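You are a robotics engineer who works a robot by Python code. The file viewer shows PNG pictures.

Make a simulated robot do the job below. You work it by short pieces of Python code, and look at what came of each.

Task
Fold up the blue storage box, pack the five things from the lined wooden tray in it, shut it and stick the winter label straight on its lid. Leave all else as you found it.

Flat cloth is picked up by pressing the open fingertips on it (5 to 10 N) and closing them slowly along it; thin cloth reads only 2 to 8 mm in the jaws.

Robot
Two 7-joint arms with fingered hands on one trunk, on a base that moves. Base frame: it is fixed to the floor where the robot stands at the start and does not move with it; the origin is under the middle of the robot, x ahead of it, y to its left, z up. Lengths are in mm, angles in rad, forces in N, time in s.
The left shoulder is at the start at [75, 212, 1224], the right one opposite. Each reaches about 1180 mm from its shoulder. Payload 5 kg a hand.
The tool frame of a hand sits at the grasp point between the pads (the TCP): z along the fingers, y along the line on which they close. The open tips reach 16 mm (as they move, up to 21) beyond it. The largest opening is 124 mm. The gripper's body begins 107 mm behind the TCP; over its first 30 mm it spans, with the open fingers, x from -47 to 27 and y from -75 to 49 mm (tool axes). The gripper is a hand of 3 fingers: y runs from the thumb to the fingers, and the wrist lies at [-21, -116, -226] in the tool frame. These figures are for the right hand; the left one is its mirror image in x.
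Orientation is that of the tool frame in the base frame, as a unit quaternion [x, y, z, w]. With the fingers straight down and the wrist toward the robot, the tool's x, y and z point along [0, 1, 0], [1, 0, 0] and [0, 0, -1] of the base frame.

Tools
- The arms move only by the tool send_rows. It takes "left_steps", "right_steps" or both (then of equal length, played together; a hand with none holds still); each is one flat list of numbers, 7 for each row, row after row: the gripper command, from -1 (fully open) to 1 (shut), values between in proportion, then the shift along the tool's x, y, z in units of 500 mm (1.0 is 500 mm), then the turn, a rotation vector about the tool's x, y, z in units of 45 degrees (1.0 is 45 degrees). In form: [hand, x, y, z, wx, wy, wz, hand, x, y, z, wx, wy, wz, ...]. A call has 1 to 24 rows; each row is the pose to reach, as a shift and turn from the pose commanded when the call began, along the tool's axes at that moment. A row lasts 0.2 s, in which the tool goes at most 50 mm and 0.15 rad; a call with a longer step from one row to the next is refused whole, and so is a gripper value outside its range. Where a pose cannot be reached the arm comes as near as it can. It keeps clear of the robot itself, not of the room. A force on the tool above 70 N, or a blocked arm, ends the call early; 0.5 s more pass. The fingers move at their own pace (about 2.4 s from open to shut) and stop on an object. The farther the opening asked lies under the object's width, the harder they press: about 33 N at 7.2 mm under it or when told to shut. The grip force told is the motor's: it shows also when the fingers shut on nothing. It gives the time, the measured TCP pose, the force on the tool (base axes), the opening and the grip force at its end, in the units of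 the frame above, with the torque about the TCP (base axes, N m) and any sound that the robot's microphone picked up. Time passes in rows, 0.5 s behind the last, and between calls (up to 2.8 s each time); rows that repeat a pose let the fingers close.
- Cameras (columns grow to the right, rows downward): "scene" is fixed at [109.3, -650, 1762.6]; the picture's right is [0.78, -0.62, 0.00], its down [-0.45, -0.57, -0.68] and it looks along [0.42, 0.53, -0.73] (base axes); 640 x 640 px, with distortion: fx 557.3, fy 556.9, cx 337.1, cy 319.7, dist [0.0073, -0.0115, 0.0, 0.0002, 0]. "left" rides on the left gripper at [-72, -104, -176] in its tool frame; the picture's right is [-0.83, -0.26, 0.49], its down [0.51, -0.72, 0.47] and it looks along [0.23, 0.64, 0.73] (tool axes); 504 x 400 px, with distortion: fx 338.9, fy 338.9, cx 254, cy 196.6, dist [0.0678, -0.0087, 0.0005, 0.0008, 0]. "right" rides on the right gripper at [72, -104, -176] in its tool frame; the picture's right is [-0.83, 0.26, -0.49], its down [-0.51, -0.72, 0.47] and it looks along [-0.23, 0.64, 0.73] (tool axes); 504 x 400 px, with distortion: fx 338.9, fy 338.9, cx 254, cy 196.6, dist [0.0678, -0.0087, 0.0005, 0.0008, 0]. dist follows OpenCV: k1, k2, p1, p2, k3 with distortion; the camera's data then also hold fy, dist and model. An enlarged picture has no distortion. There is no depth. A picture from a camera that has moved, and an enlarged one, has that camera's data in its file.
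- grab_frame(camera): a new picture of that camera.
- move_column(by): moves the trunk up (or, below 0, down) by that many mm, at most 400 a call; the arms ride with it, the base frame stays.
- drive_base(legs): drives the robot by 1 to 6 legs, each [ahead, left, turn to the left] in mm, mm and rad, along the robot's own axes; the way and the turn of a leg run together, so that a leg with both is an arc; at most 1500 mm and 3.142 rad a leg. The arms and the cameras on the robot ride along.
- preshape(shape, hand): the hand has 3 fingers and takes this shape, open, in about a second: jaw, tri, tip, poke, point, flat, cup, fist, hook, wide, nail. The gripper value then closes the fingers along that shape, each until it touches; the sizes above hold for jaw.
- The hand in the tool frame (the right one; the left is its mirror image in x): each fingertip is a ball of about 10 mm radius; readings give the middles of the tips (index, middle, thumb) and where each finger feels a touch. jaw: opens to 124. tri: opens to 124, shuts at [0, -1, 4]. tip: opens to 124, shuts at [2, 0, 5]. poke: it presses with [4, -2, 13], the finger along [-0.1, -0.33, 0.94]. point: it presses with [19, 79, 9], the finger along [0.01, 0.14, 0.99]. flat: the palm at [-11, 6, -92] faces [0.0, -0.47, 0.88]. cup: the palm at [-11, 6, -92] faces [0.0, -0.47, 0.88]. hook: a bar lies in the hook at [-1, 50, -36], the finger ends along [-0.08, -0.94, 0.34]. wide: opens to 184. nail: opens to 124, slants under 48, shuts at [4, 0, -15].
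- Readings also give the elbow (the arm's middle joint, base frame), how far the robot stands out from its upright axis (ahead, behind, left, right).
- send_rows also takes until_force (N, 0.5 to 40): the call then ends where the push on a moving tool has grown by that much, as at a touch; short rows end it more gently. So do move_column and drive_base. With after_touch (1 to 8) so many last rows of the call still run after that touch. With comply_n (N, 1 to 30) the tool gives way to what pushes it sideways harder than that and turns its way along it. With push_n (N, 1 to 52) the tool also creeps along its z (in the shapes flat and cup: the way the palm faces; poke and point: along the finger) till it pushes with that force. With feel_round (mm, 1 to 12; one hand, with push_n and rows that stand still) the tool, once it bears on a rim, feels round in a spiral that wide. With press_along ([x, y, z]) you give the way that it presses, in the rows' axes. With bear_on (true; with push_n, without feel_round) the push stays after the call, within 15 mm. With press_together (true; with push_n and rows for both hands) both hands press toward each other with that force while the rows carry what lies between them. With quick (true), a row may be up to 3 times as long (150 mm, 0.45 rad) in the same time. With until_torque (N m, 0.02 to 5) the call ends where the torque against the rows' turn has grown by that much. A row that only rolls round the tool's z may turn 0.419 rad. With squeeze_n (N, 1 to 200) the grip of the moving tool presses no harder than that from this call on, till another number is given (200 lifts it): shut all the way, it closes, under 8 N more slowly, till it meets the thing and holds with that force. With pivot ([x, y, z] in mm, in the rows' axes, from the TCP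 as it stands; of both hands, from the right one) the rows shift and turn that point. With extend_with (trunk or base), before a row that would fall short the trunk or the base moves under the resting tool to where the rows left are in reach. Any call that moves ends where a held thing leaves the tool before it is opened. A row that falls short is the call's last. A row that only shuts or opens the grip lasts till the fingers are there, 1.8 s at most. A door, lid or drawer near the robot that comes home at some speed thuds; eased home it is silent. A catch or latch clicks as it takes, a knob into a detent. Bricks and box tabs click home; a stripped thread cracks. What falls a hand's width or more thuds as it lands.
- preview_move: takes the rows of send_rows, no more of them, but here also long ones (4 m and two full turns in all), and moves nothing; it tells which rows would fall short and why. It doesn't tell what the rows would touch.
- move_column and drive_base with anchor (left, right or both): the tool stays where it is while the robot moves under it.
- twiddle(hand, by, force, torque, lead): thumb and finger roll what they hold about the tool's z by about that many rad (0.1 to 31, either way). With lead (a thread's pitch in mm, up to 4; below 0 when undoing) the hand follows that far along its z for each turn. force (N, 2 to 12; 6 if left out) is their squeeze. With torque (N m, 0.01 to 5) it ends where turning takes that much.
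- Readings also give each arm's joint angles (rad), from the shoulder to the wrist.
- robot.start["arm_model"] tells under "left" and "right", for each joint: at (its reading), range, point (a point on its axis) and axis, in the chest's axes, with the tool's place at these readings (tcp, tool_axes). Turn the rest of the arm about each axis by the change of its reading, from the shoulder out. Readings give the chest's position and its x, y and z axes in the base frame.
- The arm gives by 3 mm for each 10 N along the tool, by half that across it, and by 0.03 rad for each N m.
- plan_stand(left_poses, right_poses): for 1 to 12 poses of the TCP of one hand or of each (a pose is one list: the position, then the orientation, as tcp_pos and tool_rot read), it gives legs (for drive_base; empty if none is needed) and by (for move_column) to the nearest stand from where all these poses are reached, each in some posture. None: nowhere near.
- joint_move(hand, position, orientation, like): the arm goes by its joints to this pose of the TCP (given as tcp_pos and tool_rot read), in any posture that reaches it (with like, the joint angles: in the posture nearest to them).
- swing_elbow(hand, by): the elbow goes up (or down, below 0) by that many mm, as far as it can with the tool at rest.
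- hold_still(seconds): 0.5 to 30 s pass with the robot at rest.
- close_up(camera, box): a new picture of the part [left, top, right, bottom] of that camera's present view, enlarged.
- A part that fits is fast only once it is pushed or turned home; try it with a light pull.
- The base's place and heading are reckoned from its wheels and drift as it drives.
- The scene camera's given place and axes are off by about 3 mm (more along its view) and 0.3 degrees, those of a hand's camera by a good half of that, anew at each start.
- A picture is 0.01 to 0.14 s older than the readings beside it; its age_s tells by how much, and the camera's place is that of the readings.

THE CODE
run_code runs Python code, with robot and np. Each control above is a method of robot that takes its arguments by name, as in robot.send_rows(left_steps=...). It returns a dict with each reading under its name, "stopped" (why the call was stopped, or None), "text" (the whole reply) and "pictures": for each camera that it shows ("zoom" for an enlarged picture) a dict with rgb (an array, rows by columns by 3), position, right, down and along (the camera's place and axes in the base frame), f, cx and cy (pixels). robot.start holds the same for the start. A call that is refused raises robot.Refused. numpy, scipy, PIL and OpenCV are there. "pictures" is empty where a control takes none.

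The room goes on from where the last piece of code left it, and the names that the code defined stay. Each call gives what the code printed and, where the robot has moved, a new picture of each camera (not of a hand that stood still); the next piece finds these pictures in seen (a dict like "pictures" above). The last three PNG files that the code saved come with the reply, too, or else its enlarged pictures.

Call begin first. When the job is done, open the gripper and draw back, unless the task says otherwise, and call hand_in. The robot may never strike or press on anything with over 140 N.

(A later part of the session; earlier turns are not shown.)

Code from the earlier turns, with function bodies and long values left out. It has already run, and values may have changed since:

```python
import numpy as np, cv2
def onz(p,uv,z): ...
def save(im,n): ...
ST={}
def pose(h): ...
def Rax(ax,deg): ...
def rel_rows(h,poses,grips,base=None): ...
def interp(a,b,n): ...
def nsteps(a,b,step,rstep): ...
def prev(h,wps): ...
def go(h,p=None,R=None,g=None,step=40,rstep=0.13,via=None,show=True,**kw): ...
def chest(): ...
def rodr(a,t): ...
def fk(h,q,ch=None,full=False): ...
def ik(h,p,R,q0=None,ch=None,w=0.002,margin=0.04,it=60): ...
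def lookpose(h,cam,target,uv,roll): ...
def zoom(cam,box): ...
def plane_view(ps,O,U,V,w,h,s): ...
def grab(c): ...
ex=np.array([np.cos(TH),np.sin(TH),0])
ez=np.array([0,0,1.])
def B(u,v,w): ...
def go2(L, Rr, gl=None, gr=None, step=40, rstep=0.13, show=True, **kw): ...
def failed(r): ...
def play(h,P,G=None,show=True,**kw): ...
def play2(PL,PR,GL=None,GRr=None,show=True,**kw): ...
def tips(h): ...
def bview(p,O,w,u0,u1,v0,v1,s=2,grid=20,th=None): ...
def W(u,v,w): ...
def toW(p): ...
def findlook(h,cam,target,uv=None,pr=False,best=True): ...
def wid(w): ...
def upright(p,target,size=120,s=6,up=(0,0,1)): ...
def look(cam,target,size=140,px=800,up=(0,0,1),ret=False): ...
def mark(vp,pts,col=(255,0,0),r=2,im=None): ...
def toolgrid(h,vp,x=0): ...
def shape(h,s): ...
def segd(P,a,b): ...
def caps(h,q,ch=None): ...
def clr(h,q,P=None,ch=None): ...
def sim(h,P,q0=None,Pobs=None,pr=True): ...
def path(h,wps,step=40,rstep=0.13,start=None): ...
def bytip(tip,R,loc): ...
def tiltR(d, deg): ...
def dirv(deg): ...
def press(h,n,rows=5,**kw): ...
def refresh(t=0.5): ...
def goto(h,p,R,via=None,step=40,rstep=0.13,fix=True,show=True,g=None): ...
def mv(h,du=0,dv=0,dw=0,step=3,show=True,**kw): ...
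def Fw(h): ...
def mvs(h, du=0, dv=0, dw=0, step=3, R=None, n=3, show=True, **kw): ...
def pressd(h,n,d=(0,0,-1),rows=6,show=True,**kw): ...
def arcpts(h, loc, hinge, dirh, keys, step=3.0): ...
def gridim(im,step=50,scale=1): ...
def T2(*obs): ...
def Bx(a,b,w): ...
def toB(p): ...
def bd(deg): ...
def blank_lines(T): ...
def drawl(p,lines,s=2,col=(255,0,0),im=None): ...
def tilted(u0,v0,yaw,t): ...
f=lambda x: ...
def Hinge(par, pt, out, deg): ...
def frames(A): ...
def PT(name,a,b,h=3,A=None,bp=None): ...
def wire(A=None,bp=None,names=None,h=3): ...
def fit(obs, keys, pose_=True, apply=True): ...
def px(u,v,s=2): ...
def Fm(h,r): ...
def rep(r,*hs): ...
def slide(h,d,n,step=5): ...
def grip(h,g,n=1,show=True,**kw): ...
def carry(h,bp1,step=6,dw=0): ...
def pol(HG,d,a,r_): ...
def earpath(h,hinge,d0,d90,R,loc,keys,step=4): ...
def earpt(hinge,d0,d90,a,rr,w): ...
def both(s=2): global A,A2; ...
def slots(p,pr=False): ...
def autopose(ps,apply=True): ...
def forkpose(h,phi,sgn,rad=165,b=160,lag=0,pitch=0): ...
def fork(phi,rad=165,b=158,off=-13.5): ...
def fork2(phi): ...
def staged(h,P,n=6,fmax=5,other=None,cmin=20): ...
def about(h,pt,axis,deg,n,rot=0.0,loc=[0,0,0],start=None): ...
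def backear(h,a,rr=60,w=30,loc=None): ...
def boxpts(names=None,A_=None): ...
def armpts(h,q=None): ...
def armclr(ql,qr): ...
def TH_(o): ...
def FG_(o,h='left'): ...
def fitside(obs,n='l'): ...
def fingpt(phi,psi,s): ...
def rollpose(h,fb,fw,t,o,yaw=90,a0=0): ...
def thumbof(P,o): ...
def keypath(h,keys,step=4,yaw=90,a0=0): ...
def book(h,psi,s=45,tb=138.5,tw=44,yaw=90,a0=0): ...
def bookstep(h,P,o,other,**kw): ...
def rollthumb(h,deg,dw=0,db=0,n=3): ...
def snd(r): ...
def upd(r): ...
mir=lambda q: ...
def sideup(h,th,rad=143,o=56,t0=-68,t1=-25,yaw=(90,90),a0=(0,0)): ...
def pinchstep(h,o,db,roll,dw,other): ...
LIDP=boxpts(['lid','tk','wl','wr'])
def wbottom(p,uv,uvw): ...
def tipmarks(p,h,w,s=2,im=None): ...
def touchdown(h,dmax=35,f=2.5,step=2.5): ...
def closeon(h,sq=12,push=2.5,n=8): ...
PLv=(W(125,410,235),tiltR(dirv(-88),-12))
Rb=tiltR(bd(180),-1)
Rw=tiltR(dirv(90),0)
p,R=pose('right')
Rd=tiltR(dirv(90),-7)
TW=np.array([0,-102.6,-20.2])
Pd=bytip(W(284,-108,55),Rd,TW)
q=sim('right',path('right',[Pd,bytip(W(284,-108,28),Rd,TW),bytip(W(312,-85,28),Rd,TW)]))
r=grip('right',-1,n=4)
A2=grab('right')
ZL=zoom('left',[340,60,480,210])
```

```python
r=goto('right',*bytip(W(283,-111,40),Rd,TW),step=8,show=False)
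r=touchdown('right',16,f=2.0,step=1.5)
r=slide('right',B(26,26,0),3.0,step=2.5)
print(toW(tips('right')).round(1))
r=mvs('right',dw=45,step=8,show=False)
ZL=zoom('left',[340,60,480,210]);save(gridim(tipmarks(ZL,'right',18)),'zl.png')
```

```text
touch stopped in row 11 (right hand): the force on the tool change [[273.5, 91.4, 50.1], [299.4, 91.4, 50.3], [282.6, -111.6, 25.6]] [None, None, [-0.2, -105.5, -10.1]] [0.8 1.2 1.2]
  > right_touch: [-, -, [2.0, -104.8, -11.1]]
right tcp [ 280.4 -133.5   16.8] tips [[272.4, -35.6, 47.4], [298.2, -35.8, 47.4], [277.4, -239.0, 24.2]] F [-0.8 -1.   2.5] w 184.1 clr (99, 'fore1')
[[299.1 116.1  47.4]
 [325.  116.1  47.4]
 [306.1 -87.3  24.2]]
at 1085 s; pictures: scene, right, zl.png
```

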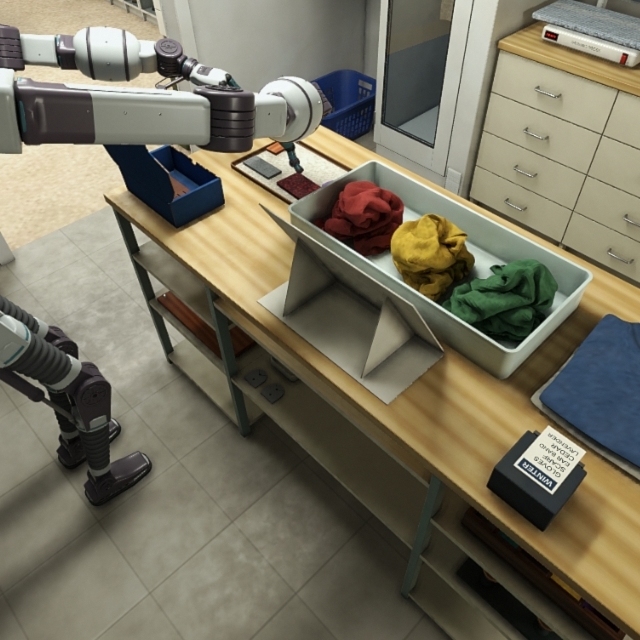

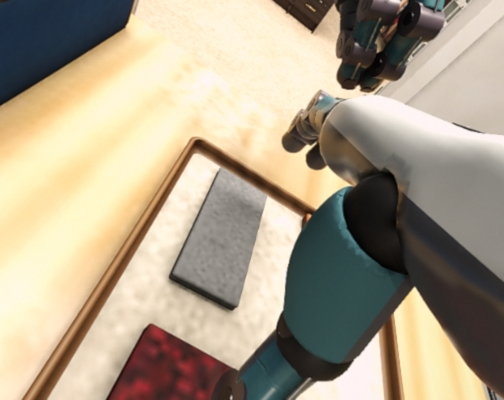

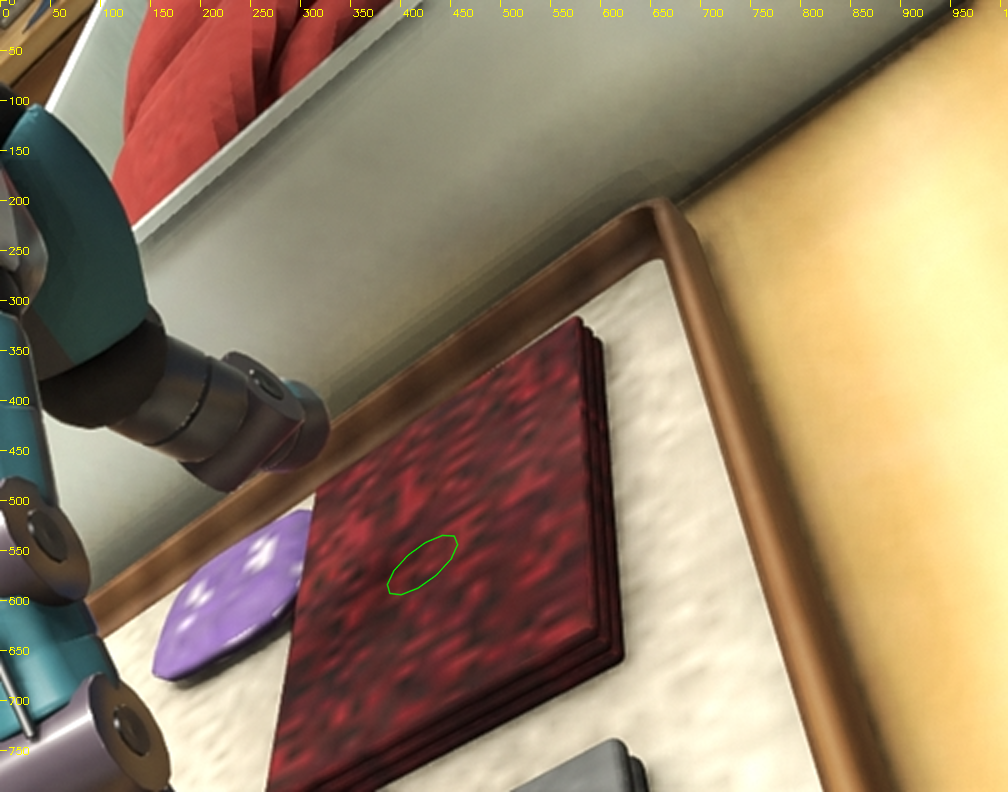

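```python
cs=np.array([toW(onz(ZL,px(*uv),818)) for uv in ((595,630),(579,317),(317,492))]);print(cs.round(1))
r=mvs('right',dw=50,step=15,n=1,show=False)
r=shape('right','jaw')
r=grip('right',wid(100),n=3)
ax=cs[0]-cs[1];yawS=np.degrees(np.arctan2(ax[1],ax[0]))-90;cen=(cs[0]+cs[2])/2;print(yawS,cen)
Rs=tiltR(dirv(yawS),-1)
Wb=[(W(300,-60,130),tiltR(dirv(45),0)),(W(cen[0]+1,cen[1]+2,110),Rs),(W(cen[0]+1,cen[1]+2,52),Rs)]
q=sim('right',path('right',Wb+[(W(cen[0],cen[1],20),Rs)]))
r=goto('right',*Wb[-1],via=Wb[:-1],step=25)
refresh();A2=grab('right')
save(gridim(tipmarks(A2,'right',18)),'b.png')
ZL=zoom('left',[330,70,480,230]);save(gridim(tipmarks(ZL,'right',18)),'zl.png')
```

```text
[[ 269.9  -16.9   18. ]
 [ 260.8 -163.7   18. ]
 [ 343.4 -167.6   18. ]]
right tcp [ 282.2 -132.3  110.5] tips [[273.5, -72.8, 112.9], [297.7, -72.5, 113.6], [281.4, -192.2, 99.2]] F [-0.   0.2  0.1] w 101.1 clr (135, 'fore1')
  gf 0.0
-3.541024410926056 [306.65 -92.25  18.  ]
right err 0.1 0.001 clear (122, 'fore2') q [ 1.78  0.53 -2.28  1.44  0.73 -0.67  1.65] elbow [ 564.05  231.45 1327.34]
right tcp [ 279.1 -243.5   51.2] tips [[339.0, -238.7, 47.2], [337.8, -262.8, 47.8], [218.6, -238.9, 46.4]] F [ 0.1 -0.2  0.3] w 101.1 clr (121, 'fore2')
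at 1094 s; pictures: scene, right, b.png, zl.png
```

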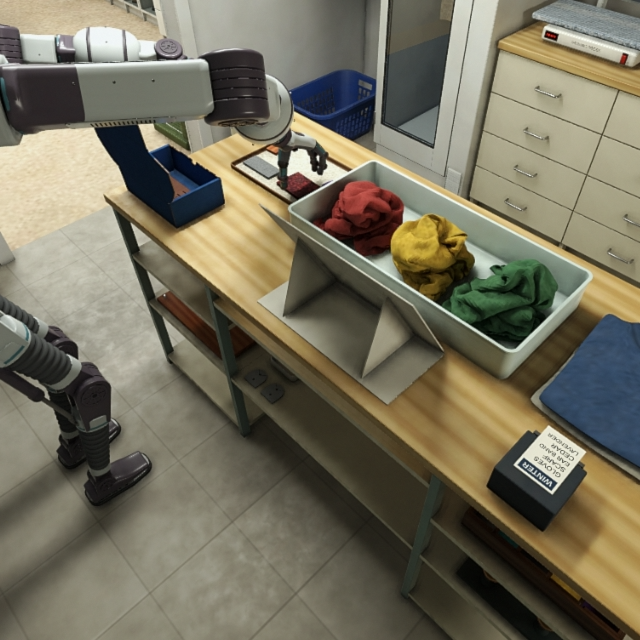

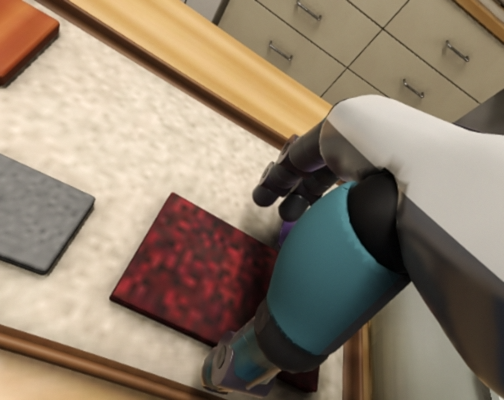

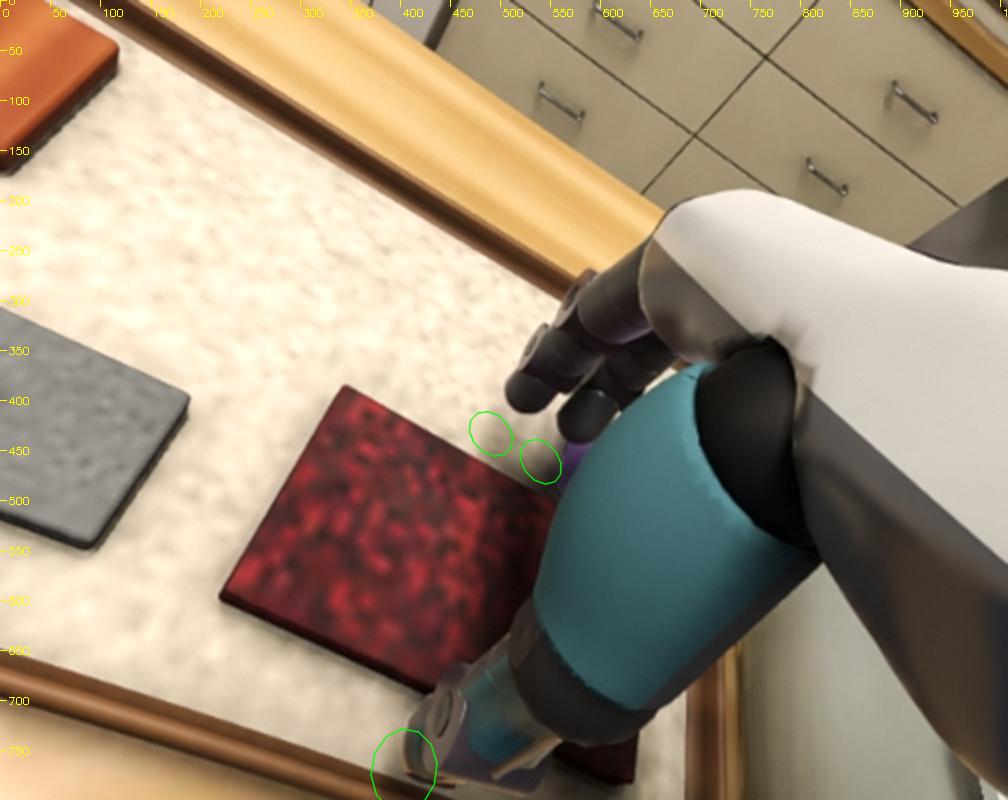

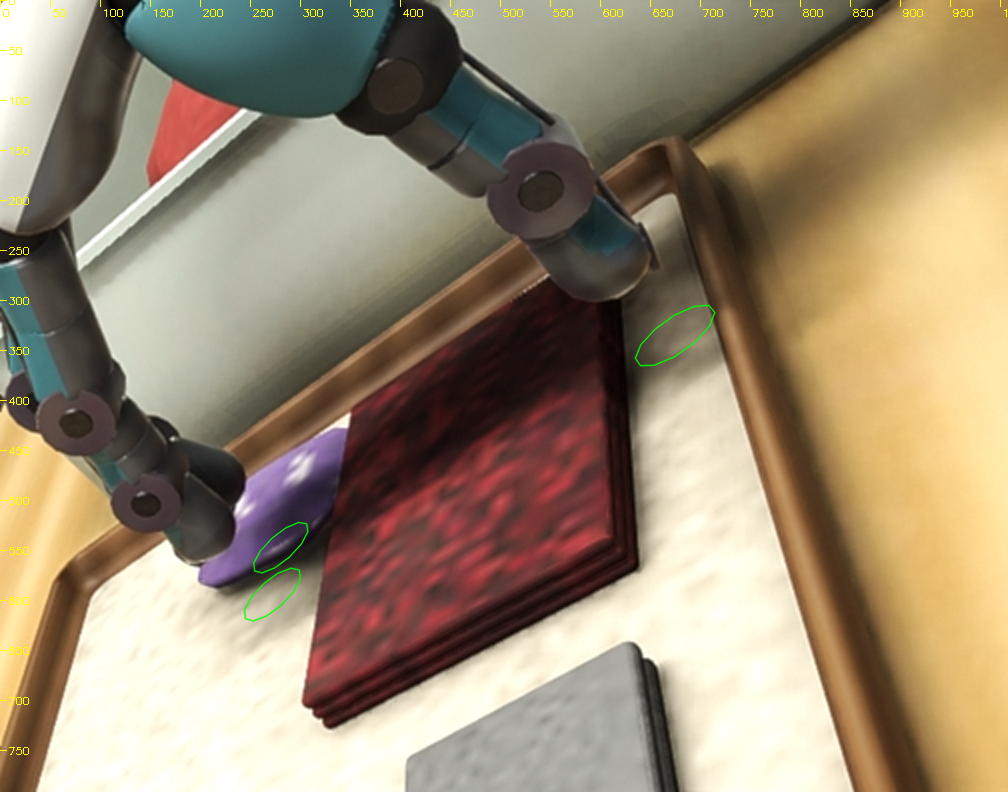

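```python
print([toW(onz(A2,px(*uv),818)).round(1) for uv in ((346,386),(222,592),(430,688),(550,495))])
r=grip('right',wid(93),n=3,show=False)
r=goto('right',W(311,-86,32),Rs,step=6)
print(toW(tips('right')).round(1))
r=touchdown('right',18,f=2.0,step=1.5)
r=closeon('right',13,push=2.0)
p,R=pose('right')
r,ok=staged('right',path('right',[(p+ez*35,R)],step=5),n=4,fmax=4)
print(ST['right_grip_width'],ST['right_grip_force'])
ZL=zoom('left',[330,70,480,230]);save(cv2.resize(ZL['rgb'],None,fx=2,fy=2),'zl.png')
```

```text
[array([356.1, -27. ,  18. ]), array([273.5, -20.8,  18. ]), array([269.3, -89. ,  18. ]), array([ 353.5, -117.6,   18. ])]
right tcp [ 283.5 -237.2   33.8] tips [[339.8, -232.8, 29.7], [338.6, -256.0, 30.1], [226.3, -232.8, 29.1]] F [-0.3 -0.  -0.3] w 94.5 clr (116, 'fore2')
[[ 368.4  -80.4   29.7]
 [ 367.4 -103.7   30.1]
 [ 255.   -81.6   29.1]]
touch stopped in row 9 (right hand): the force on the tool changed [[367.0, -80.6, 17.3], [366.0, -103.9, 17.7], [253.6, -82.6, 16.1]] [None, None, [4.6, -64.9, 15.2]] [0.3 0.3 0.6]
closed w 69.6 gf 13.5 [[353.9, -78.8, 17.2], [353.0, -103.3, 17.4], [264.0, -82.9, 17.9]] [[8.8, 35.9, 5.0], [-15.2, 35.9, 4.9], [1.1, -42.0, 5.8]] [-0.8  0.2  2.4]
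4 / 7 F [-0.3 -0.2 -0.8] ['right_touch: [[9.5, 36.3, 5.1], [-15.9, 36.2, 5.4], [0.5, -38.7, 3.9]]']  118
7 / 7 F [ 0.1  0.  -0.5] ['right_touch: [[8.6, 35.7, 5.1], [-15.3, 35.8, 5.2], [0.4, -38.8, 4.2]]']  127
68.4 13.2
at 1105 s; pictures: scene, right, zl.png
```

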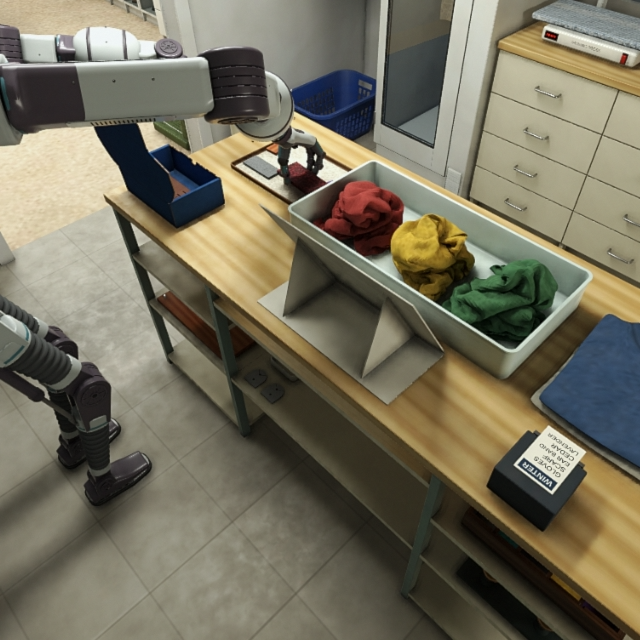

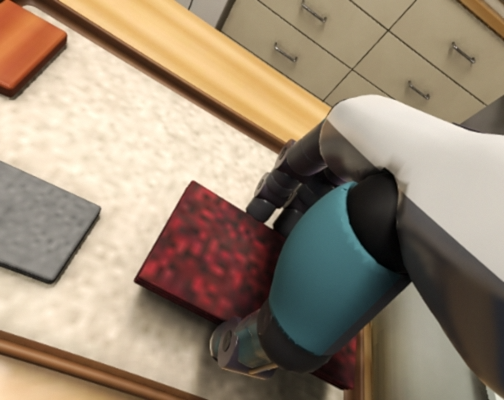

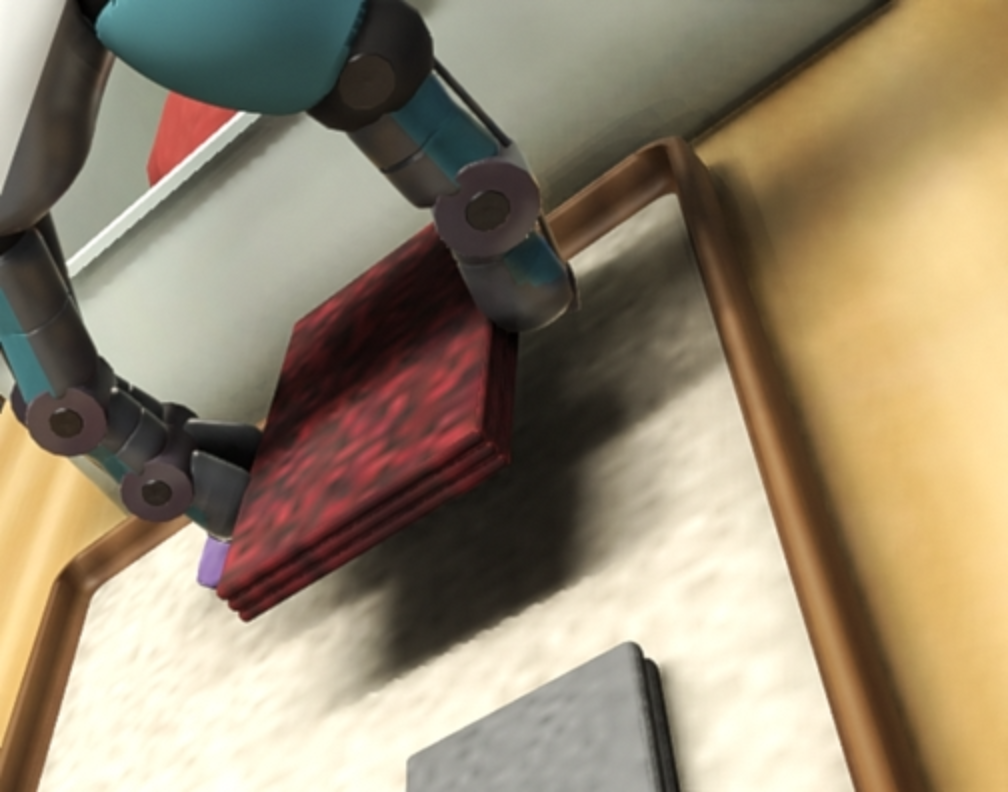

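```python
r=goto('left',*PLv,step=35)
def tobox(b,wfin=125,a=2):
    p,R=pose('right');t=toW(p)
    Wp=[(W(t[0],t[1],130),R),(W((t[0]+200)/2,(t[1]+60)/2,190),tiltR(dirv(60),0)),(W(190,60,190),tiltR(dirv(125),0)),(Bx(35,b,170),Rb),(Bx(a,b,wfin),Rb)]
    P=path('right',Wp);q=sim('right',P);sim('right',P,Pobs=LIDP);print(armclr(ST['left_joint angles'],q))
    r=goto('right',*Wp[-1],via=Wp[:-1],step=25,rstep=0.11)
    print(ST['right_joint angles'],clr('right',ST['right_joint angles'],LIDP));return r
r=tobox(-8)
both()
```

```text
> right_touch: [[7.8, 35.9, 5.3], [-15.3, 35.7, 4.6], [0.7, -39.0, 3.1]]
left tcp [101.9 258.7 234.9] tips [[93.8, 253.7, 231.9], [117.0, 255.9, 231.8], [104.0, 263.7, 231.9]] F [ 0.4  0.  -0. ] w 0.2 clr (755, 'hand')
right err 0.2 0.001 clear (146, 'fore2') q [ 1.67  0.27 -1.84  1.48  2.09 -1.52 -2.02] elbow [ 586.15  357.57 1286.41]
right err 0.2 0.001 clear (42, 'hand') q [ 1.67  0.27 -1.84  1.48  2.09 -1.52 -2.02] elbow [ 586.15  357.57 1286.41]
(158, 'hand', 'wrist')
  > right_touch: [[8.4, 35.9, 4.7], [-15.3, 35.9, 4.8], [0.2, -38.6, 3.8]]
right tcp [  1.4  -7.7 126.6] tips [[-42.3, -15.2, 122.7], [-41.9, 8.0, 122.8], [47.7, -7.6, 122.0]] F [ 0.1 -0.2 -0.9] w 68.8 clr (177, 'upper')
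[1.628, 0.279, -1.78, 1.48, 2.054, -1.566, -2.0] (42, 'hand')
at 1118 s; pictures: scene, right, left, a.png, b.png
```

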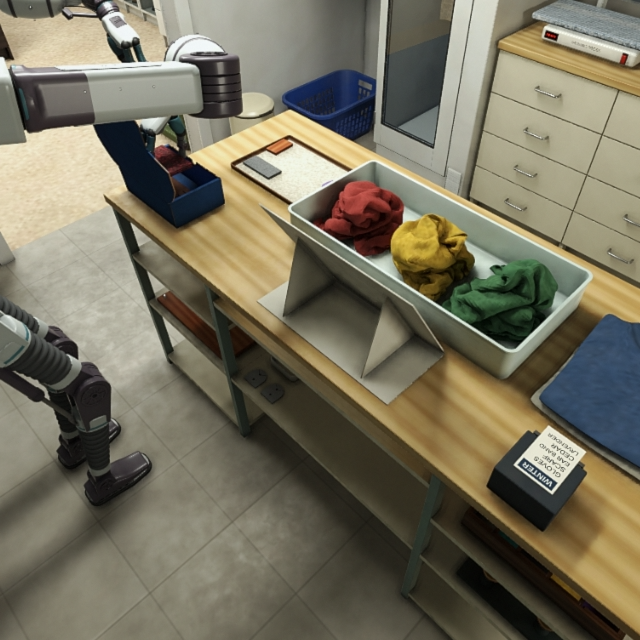

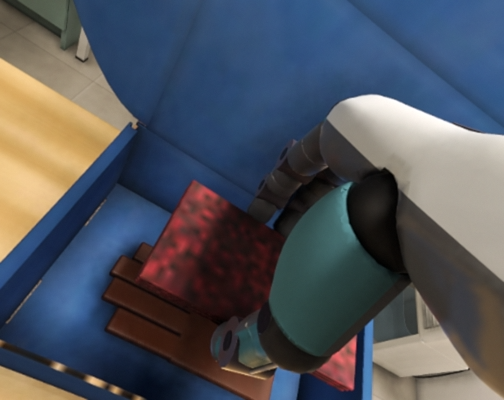

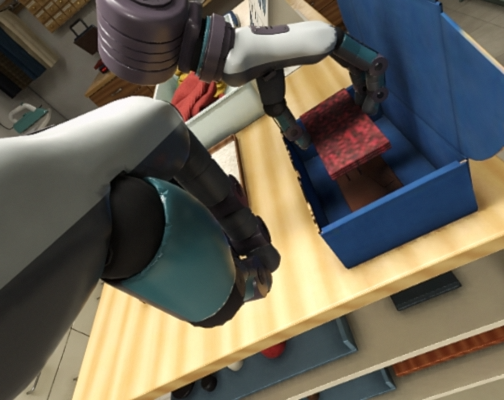

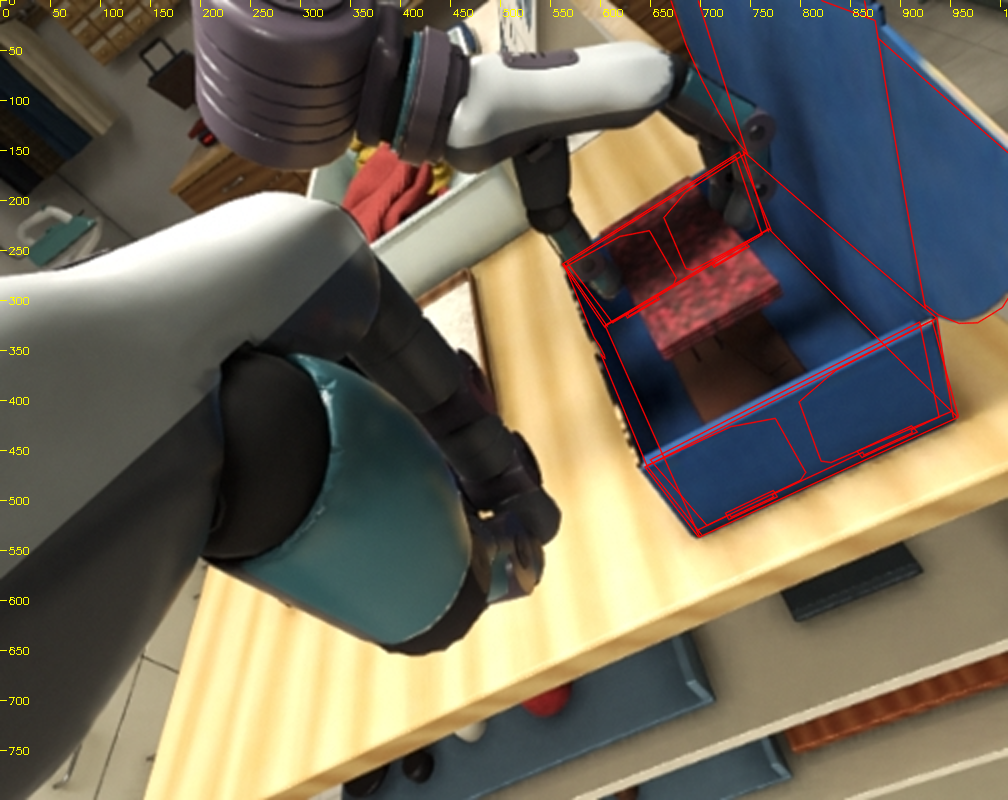

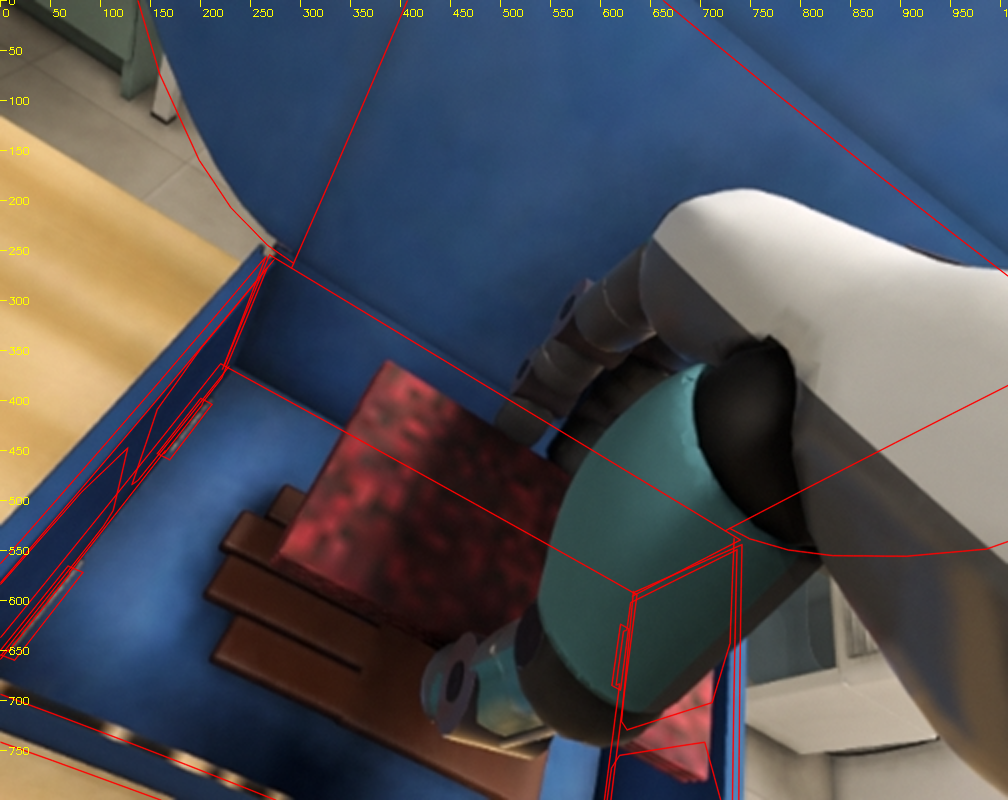

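```python
def place(w0,o,b,a=0,dmax=22):
    P=path('right',[(Bx(a,b,w0),Rb)],step=8)
    r,ok=staged('right',P,n=6,fmax=3)
    if not ok: return r
    r=touchdown('right',dmax,f=1.5,step=1.5);print(toB(pose('right')[0]).round(1))
    r=grip('right',wid(o),n=5)
    p,R=pose('right');P=path('right',[(p+ez*(135-(p[2]-800)),R)],step=10);r,ok=staged('right',P,n=6,fmax=3);return r
r=place(45,91,-8,a=1)
both()
```

```text
6 / 11 F [-0.1  0.  -0.8] ['right_touch: [[7.9, 34.9, 4.7], [-15.0, 36.5, 4.7], [-0.4, -38.8, 4.3]]']  163
11 / 11 F [ 0.1  0.3 -0.4] ['right_touch: [[7.6, 35.2, 4.9], [-15.4, 36.3, 5.5], [-0.1, -39.4, 3.9]]']  155
touch stopped in row 12 (right hand): the force on the tool change [[-13.0, 132.3, 23.8], [-13.7, 157.3, 25.4], [75.7, 142.8, 24.6]] [[8.8, 36.2, 4.6], [-15.6, 36.5, 3.6], [0.0, -38.8, 3.6]] [ 0.8 -0.7  0.2]
[ 2.8 -6.8 28.7]
right tcp [ 2.9 -6.8 28.6] tips [[-51.9, -15.7, 23.8], [-51.8, 9.1, 25.3], [59.0, -6.8, 24.8]] F [ 0.1 -0.   0.2] w 91.6 clr (152, 'upper')
  gf 0.0
6 / 11 F [-0.3 -0.1  0.1] []  164
11 / 11 F [-0.   0.3 -0.2] []  183
at 1130 s; pictures: scene, right, a.png, b.png
```

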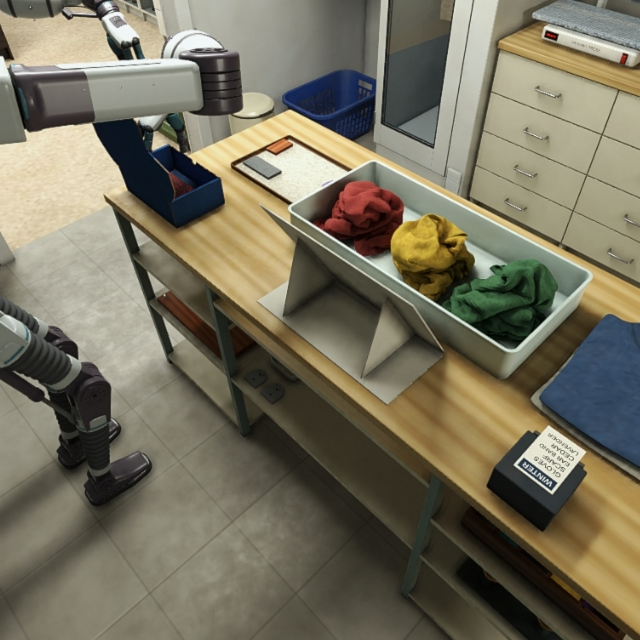

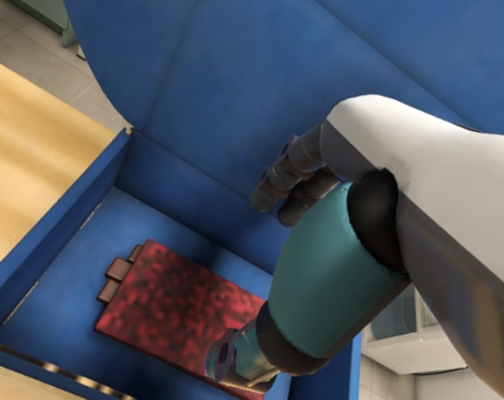

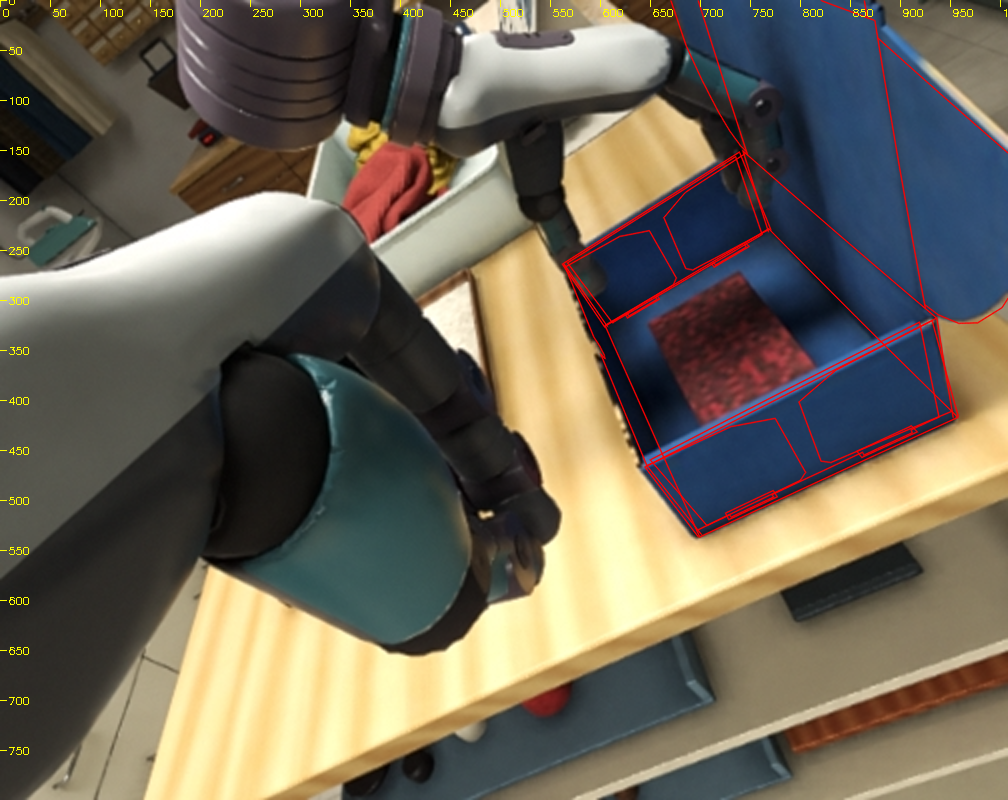

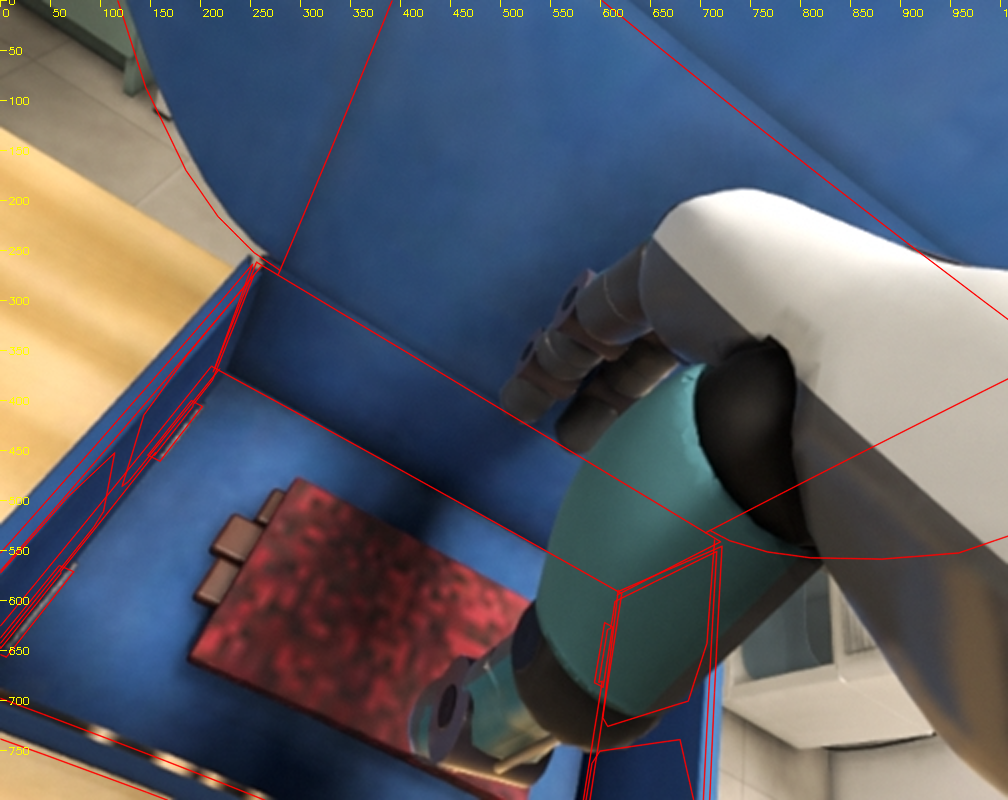

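```python
def totray(u,v,yaw,o,w=48):
    global Rs
    Rs=tiltR(dirv(yaw),-1)
    grip('right',wid(o),n=3,show=False)
    Wp=[(Bx(35,-8,170),Rb),(W(190,50,190),tiltR(dirv(125),0)),(W((u+220)/2,(v+30)/2,180),tiltR(dirv(max(yaw,60)),0)),(W(u,v,120),Rs),(W(u,v,w),Rs)]
    P=path('right',Wp+[(W(u,v,20),Rs)]);q=sim('right',P);sim('right',P,Pobs=LIDP);print(armclr(ST['left_joint angles'],q))
    c=min(clr('right',q)[0],clr('right',q,LIDP)[0])
    if c<30: print('too near');return
    r=goto('right',*Wp[-1],via=Wp[:-1],step=35);print(toW(tips('right')).round(1),clr('right',ST['right_joint angles'],LIDP))
    refresh();globals()['A2']=grab('right');save(gridim(tipmarks(A2,'right',16)),'b.png')
totray(297,82,0,69)
```

```text
right err 0.1 0.0 clear (173, 'fore1') q [ 1.7   0.32 -2.13  1.38  0.75 -0.83  1.63] elbow [ 584.51  332.21 1289.83]
right err 0.1 0.0 clear (58, 'hand') q [ 1.7   0.32 -2.13  1.38  0.75 -0.83  1.63] elbow [ 584.51  332.21 1289.83]
(249, 'hand', 'cam')
right tcp [271.2 -69.4  49.1] tips [[316.0, -60.8, 44.6], [315.2, -85.9, 44.6], [225.2, -68.8, 44.7]] F [ 0.3  0.4 -0.3] w 68.6 clr (176, 'upper')
[[343.1  91.3  44.6]
 [342.4  66.2  44.6]
 [252.3  82.4  44.7]] (134, 'fore2')
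at 1140 s; pictures: scene, right, b.png
```

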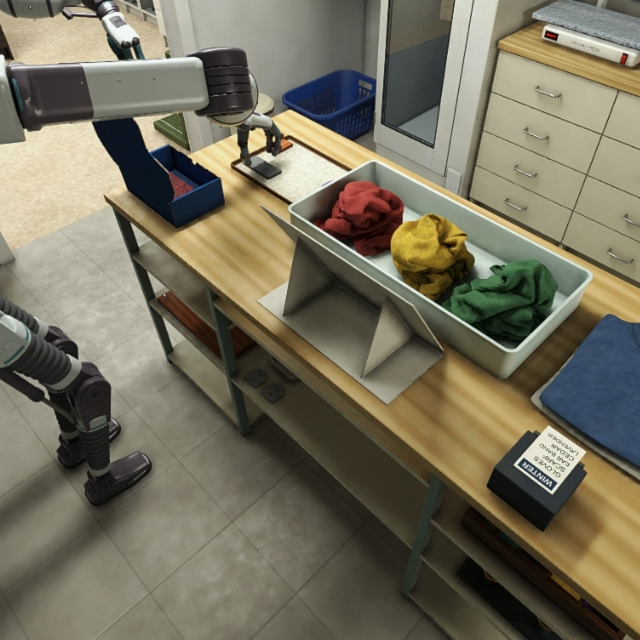

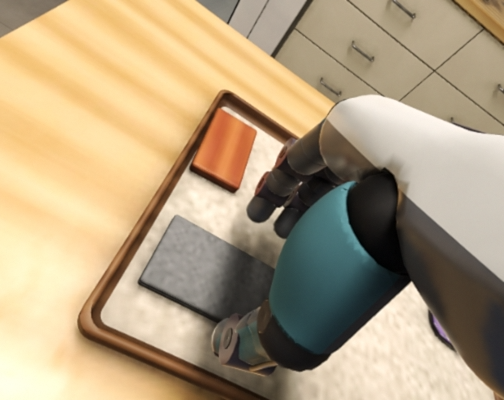

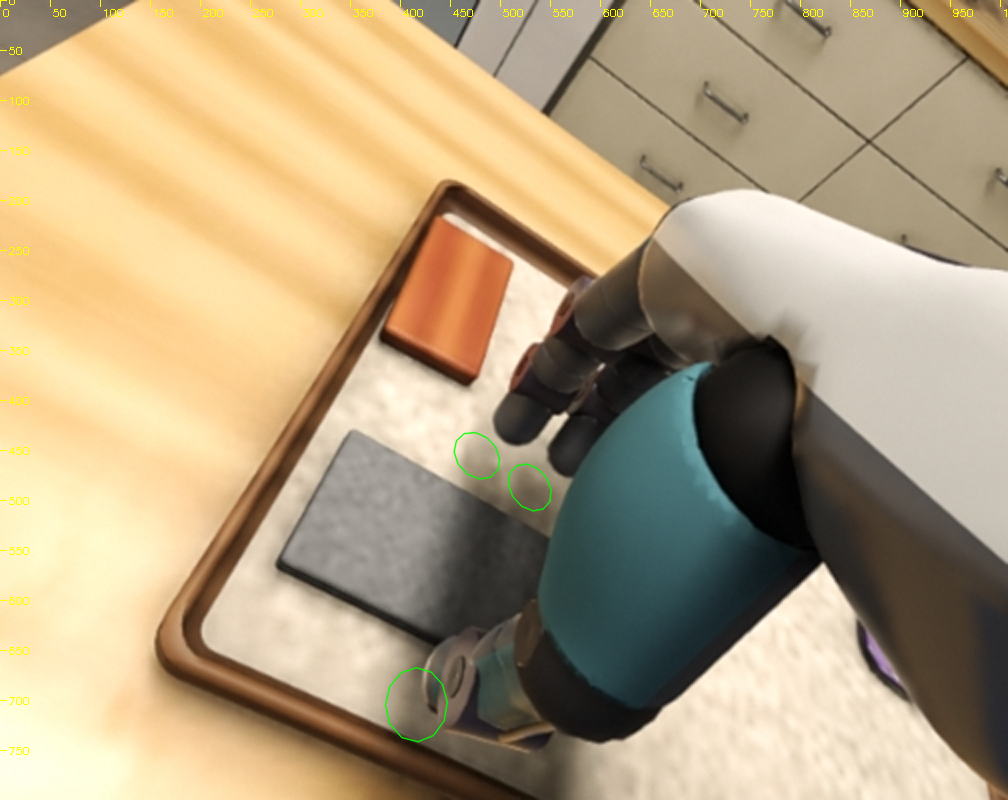

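```python
def pick(du=0,dv=0,sq=12):
    p,R=pose('right');t=toW(p)
    goto('right',W(t[0]+du,t[1]+dv,31),Rs,step=6,show=False)
    r=touchdown('right',18,f=2.0,step=1.5)
    r=closeon('right',sq,push=2.0)
    p,R=pose('right')
    r,ok=staged('right',path('right',[(p+ez*35,R)],step=5),n=4,fmax=4)
    print(ST['right_grip_width'],ST['right_grip_force']);return ok
print('cedar',[toW(onz(A2,px(*uv),817)).round(1) for uv in ((384,331),(438,217),(513,262),(475,372))])
ok=pick(2.5,0)
A2=grab('right');save(cv2.resize(A2['rgb'],None,fx=2,fy=2),'c.png')
if ok and ST['right_grip_width']>35:
    r=tobox(-3);both()
```

```text
cedar [array([372.4, 145.5,  17. ]), array([451.2, 149.6,  17. ]), array([454.3, 107.9,  17. ]), array([378.9, 104.8,  17. ])]
touch stopped in row 9 (right hand): the force on the tool changed [[344.4, 91.7, 15.9], [343.9, 66.6, 15.9], [253.7, 82.5, 16.8]] [None, None, [5.1, -50.6, 15.3]] [-0.3  0.6  0.1]
closed w 46.2 gf 12.1 [[329.9, 91.0, 16.6], [330.6, 65.7, 17.6], [264.5, 82.3, 17.5]] [[8.5, 22.2, 6.2], [-16.0, 23.1, 6.0], [0.6, -28.6, 6.8]] [-0.2  0.2  2.1]
4 / 7 F [-0.2  0.1 -0.1] ['right_touch: [[9.1, 23.2, 6.3], [-15.4, 22.7, 6.2], [0.1, -27.5, 6.7]]']  173
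7 / 7 F [ 0.4 -0.1 -0.6] ['right_touch: [[9.4, 23.0, 5.9], [-16.6, 22.7, 6.0], [0.2, -27.8, 7.5]]']  181
46.1 11.7
right err 0.1 0.0 clear (178, 'upper') q [ 1.63  0.27 -1.79  1.48  2.06 -1.55 -2.  ] elbow [ 584.22  358.34 1272.27]
right err 0.1 0.0 clear (42, 'hand') q [ 1.63  0.27 -1.79  1.48  2.06 -1.55 -2.  ] elbow [ 584.22  358.34 1272.27]
(152, 'hand', 'wrist')
  > right_touch: [[8.6, 23.9, 7.1], [-15.9, 23.8, 6.5], [-0.5, -27.8, 7.0]]
right tcp [  1.3  -3.2 125.9] tips [[-29.2, -11.1, 121.9], [-29.7, 13.2, 122.9], [36.4, -4.7, 122.4]] F [-0.3 -0.1 -0.6] w 44.7 clr (178, 'upper')
[1.623, 0.274, -1.775, 1.475, 2.044, -1.562, -1.997] (43, 'hand')
at 1160 s; pictures: scene, right, c.png, a.png, b.png
```

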